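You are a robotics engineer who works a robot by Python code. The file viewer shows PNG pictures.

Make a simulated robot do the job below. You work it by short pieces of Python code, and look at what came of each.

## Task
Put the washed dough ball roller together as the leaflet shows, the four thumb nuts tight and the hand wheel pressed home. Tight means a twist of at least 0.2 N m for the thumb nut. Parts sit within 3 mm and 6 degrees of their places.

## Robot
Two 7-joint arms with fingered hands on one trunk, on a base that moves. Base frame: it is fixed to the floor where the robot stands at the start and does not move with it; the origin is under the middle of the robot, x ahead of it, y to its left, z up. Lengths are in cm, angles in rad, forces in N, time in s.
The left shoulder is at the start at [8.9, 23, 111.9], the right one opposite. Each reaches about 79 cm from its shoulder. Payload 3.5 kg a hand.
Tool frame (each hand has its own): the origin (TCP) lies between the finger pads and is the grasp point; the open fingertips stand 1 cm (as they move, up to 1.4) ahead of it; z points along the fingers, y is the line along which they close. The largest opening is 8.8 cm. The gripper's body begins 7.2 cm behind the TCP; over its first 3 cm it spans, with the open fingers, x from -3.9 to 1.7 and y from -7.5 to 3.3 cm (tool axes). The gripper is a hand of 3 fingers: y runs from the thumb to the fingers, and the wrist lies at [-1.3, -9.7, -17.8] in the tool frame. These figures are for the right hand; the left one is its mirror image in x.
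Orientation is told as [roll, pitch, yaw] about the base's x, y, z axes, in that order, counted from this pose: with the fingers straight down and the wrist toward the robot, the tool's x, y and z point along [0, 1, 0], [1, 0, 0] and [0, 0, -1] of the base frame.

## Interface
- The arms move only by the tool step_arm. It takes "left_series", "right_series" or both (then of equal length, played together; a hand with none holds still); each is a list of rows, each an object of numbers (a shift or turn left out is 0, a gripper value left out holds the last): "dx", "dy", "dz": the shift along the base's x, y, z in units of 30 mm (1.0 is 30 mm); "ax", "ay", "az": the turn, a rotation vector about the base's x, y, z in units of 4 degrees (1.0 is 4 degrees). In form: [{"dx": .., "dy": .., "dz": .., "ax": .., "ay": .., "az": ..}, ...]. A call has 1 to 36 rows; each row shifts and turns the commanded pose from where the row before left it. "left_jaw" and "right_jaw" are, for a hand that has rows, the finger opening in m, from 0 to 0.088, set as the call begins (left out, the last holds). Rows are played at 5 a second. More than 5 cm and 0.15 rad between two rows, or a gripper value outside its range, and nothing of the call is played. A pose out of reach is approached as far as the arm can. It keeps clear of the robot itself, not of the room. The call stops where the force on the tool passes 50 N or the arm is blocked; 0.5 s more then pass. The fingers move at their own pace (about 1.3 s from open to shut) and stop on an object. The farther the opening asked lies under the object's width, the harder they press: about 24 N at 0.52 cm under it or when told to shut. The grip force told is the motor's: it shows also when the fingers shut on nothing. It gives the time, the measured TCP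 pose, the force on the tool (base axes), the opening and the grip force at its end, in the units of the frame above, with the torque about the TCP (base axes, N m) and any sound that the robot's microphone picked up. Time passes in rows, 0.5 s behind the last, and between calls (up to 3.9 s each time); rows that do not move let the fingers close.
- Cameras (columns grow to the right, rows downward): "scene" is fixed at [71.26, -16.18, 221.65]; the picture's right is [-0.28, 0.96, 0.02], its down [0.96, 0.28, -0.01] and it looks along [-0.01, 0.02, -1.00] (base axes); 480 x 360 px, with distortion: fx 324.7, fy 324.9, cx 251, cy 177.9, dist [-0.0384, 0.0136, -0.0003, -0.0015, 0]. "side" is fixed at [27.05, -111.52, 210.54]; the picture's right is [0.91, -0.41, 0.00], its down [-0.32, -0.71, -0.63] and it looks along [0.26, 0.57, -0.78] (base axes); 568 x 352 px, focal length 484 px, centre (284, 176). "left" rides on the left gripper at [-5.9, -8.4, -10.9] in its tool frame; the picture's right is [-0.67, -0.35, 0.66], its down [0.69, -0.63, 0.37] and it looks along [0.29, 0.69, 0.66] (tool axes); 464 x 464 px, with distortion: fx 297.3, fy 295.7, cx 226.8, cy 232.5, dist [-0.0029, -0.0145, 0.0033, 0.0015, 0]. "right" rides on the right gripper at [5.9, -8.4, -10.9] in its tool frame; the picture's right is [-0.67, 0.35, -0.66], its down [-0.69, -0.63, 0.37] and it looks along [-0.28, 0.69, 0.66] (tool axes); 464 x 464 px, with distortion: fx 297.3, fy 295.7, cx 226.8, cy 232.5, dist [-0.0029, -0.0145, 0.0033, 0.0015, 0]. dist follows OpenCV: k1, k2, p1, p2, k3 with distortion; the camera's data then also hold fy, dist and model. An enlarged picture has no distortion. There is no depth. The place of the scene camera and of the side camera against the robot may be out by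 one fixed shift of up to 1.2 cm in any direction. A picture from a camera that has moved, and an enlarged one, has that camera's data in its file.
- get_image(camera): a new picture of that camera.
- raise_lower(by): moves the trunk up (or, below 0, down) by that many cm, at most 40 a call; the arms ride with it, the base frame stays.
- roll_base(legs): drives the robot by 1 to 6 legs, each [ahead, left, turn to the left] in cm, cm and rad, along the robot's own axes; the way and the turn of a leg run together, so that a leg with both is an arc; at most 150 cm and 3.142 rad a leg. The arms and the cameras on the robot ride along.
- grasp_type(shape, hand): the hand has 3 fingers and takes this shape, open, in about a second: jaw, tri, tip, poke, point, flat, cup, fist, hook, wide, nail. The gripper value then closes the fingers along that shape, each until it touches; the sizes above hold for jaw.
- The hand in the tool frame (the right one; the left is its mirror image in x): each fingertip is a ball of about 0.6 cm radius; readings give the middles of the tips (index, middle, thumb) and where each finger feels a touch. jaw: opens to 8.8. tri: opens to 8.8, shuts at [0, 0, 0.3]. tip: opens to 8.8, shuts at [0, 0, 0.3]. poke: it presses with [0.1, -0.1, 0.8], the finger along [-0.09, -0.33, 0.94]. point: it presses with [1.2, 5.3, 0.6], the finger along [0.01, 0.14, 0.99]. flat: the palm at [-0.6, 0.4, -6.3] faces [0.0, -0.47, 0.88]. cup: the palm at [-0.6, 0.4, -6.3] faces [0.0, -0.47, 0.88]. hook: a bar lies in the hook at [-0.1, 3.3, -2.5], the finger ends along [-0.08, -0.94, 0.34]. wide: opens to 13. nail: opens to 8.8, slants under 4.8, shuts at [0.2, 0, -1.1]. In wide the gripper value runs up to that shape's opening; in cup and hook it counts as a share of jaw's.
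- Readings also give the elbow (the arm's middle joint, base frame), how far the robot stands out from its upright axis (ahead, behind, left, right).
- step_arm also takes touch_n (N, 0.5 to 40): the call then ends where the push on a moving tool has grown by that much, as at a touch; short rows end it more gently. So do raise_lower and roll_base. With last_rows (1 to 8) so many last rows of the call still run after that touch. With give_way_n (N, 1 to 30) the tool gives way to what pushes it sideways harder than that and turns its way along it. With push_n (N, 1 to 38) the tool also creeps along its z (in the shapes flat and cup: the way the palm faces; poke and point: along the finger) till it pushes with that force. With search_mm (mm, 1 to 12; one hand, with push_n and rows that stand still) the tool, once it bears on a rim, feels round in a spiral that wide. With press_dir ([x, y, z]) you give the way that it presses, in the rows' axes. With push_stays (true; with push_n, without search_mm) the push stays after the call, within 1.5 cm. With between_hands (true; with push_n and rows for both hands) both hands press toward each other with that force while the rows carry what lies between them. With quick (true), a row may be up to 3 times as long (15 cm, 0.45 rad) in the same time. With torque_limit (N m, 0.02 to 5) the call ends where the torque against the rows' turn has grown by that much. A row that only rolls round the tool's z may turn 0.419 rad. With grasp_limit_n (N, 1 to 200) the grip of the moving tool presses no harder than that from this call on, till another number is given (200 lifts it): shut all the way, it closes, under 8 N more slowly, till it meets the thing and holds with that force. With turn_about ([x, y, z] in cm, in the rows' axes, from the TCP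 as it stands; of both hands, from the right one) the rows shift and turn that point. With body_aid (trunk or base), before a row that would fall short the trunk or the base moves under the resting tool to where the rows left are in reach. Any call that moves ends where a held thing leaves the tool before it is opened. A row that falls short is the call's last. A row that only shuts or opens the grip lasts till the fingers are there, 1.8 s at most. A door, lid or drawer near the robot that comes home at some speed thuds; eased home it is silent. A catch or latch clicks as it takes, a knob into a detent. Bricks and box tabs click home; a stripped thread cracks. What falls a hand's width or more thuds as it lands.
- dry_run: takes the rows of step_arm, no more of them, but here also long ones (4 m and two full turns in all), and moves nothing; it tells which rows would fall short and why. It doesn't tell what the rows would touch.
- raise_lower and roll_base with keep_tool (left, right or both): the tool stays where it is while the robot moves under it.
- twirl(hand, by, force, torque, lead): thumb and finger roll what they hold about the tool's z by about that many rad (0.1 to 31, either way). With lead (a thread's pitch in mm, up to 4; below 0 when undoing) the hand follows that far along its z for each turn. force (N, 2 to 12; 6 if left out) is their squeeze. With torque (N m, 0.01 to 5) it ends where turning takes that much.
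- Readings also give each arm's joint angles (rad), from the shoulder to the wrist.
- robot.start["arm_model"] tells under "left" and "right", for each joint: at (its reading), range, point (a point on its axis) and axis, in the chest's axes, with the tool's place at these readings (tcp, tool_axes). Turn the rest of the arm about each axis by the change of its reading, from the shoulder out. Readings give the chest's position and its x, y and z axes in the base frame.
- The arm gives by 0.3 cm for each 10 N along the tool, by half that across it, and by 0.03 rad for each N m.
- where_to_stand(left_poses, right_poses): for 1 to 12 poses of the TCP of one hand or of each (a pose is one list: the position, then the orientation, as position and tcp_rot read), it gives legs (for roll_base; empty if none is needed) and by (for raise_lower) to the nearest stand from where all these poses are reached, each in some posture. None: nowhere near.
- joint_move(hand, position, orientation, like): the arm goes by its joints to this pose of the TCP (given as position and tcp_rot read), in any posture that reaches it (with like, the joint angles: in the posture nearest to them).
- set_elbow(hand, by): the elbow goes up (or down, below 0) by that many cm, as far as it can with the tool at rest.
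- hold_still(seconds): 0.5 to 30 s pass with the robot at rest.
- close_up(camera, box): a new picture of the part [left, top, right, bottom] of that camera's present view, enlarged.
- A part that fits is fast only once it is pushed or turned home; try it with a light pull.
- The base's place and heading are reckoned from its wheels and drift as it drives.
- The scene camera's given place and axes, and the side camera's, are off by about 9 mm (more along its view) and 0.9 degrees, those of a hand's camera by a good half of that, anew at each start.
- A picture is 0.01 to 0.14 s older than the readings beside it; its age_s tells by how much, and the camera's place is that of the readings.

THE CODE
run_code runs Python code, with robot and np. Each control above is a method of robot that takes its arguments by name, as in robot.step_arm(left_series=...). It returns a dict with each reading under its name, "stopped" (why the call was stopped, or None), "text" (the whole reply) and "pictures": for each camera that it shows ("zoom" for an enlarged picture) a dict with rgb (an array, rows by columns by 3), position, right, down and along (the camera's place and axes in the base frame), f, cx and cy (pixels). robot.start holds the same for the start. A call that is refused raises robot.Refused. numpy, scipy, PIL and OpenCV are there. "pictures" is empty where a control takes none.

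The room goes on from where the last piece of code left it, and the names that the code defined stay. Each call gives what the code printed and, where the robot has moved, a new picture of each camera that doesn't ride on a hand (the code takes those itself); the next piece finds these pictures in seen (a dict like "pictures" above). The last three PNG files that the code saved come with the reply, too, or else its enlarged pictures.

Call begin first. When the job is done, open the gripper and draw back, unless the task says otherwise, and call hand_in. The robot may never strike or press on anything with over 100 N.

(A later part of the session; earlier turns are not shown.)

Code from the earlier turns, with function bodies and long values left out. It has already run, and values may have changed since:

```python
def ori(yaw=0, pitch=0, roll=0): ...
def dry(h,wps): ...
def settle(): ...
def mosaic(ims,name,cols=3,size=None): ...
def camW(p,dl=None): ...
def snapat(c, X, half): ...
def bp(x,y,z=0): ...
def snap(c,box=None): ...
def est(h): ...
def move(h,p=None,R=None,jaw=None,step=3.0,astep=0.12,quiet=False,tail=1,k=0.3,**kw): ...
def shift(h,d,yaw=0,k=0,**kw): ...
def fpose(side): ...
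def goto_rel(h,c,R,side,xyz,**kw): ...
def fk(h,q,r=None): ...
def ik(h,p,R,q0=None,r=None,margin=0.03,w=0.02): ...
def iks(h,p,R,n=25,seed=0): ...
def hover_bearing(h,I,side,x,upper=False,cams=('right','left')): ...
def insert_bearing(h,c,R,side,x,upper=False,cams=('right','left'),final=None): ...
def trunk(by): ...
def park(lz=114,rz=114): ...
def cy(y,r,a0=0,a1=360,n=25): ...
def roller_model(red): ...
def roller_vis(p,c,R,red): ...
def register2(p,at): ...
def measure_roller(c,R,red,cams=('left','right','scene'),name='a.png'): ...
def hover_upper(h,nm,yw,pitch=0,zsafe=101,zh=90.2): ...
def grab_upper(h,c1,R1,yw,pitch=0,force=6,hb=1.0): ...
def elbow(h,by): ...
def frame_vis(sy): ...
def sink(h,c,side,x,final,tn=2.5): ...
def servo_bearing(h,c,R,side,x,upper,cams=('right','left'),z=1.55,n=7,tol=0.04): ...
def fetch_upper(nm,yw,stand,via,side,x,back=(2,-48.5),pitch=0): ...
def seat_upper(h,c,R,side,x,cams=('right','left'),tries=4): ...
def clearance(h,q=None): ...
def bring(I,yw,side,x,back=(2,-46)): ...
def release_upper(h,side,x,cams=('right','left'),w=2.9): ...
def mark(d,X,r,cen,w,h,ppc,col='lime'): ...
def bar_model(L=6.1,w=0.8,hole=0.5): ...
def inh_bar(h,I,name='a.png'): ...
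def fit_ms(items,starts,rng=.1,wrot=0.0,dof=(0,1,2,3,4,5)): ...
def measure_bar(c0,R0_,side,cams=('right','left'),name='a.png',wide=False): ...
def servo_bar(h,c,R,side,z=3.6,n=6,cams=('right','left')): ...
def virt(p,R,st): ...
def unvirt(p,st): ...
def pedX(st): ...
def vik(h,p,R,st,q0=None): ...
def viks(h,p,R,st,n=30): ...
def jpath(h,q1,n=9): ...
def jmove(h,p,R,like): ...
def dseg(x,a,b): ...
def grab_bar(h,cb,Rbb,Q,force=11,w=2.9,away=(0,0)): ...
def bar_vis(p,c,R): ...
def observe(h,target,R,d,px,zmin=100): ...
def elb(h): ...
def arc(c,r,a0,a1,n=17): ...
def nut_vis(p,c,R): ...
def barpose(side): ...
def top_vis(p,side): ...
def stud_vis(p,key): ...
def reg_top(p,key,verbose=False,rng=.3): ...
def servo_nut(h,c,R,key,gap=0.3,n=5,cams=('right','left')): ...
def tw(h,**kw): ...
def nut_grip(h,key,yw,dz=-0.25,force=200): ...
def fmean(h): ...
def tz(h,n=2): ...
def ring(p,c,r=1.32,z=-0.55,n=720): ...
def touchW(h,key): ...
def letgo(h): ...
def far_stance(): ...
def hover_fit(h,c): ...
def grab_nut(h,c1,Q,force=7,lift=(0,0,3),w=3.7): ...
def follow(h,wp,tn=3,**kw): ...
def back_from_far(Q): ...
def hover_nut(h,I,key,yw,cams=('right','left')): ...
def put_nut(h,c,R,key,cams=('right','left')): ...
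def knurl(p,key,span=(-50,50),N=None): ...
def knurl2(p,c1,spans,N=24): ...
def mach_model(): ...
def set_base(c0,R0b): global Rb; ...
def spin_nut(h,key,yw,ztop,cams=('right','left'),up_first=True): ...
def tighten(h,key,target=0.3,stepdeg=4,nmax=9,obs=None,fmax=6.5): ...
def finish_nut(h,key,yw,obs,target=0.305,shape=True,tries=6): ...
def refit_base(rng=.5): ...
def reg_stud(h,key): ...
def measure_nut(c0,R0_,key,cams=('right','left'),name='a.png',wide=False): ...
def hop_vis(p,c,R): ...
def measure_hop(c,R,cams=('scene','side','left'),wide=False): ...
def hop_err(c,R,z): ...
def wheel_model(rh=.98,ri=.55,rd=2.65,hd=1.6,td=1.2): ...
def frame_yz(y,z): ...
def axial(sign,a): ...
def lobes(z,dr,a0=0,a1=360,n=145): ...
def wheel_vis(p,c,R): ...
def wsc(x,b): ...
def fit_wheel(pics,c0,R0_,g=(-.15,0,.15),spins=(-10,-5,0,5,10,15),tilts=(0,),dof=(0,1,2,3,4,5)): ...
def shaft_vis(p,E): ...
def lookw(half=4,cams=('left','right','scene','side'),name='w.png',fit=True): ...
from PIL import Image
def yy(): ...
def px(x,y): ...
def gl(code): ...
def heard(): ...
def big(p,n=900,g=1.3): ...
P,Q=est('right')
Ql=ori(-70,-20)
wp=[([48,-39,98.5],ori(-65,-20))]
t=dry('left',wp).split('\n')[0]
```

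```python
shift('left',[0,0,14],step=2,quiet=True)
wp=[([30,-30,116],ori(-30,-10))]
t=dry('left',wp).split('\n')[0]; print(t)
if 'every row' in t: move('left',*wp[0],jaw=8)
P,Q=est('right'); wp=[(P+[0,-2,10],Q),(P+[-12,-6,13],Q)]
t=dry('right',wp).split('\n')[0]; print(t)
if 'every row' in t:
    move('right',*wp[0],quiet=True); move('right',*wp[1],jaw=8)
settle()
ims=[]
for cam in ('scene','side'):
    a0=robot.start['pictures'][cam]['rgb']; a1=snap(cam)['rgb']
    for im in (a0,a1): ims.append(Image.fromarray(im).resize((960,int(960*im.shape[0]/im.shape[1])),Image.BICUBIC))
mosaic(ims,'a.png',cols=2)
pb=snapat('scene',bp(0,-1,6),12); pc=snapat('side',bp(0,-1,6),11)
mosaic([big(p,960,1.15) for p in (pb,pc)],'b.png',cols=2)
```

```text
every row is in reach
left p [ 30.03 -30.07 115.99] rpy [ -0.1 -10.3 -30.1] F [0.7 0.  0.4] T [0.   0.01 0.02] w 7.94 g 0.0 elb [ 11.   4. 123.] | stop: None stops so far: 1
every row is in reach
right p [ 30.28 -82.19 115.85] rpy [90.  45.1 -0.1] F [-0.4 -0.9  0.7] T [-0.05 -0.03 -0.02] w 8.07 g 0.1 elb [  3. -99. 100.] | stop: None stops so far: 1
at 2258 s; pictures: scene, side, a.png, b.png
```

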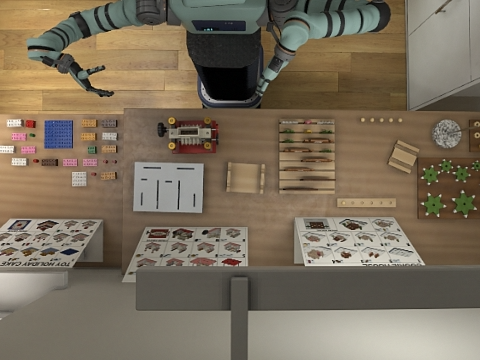

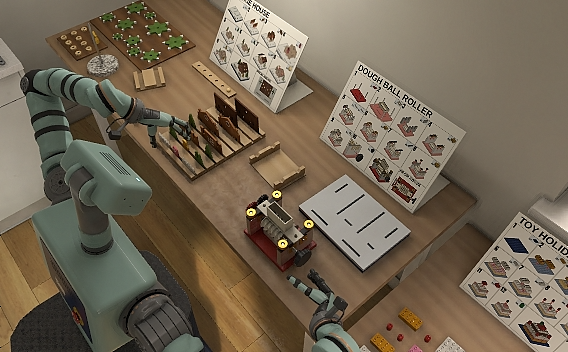

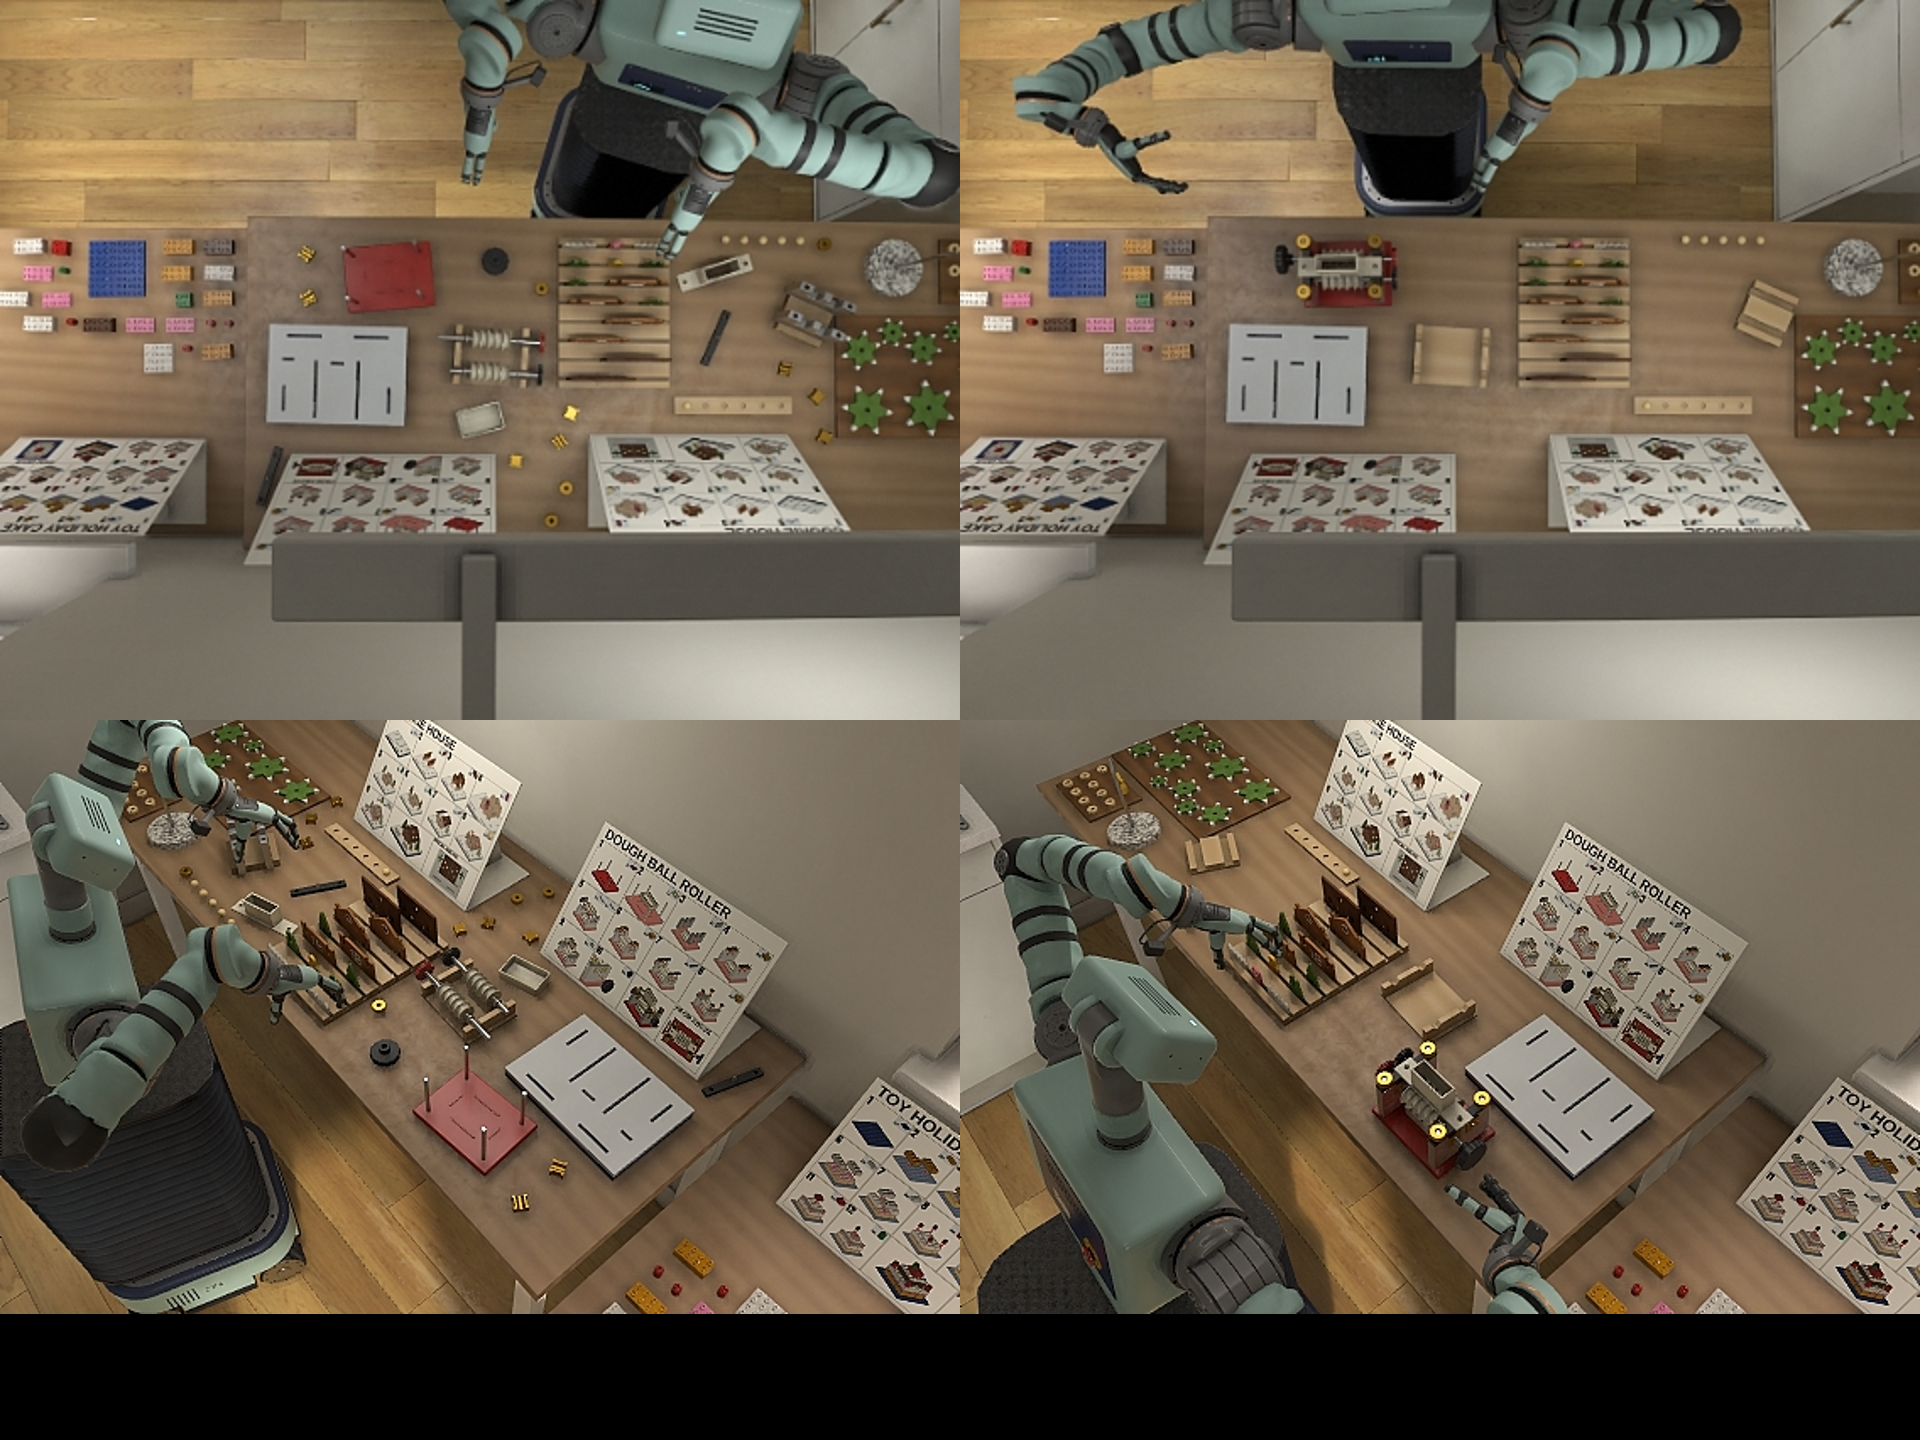

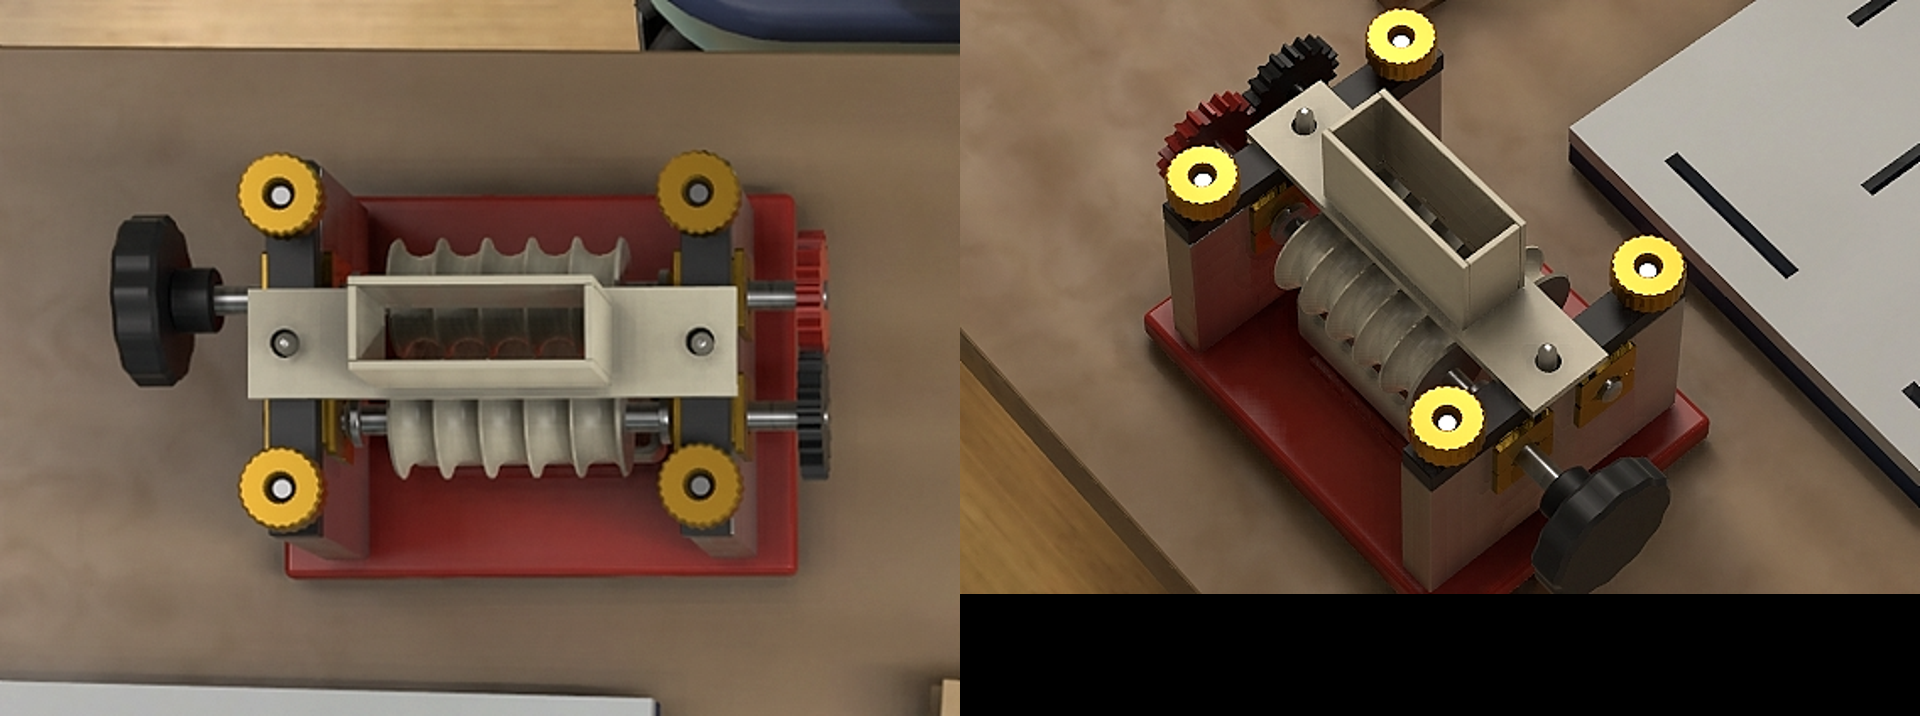

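Request:
hand_in()

```text
Handed in.
```

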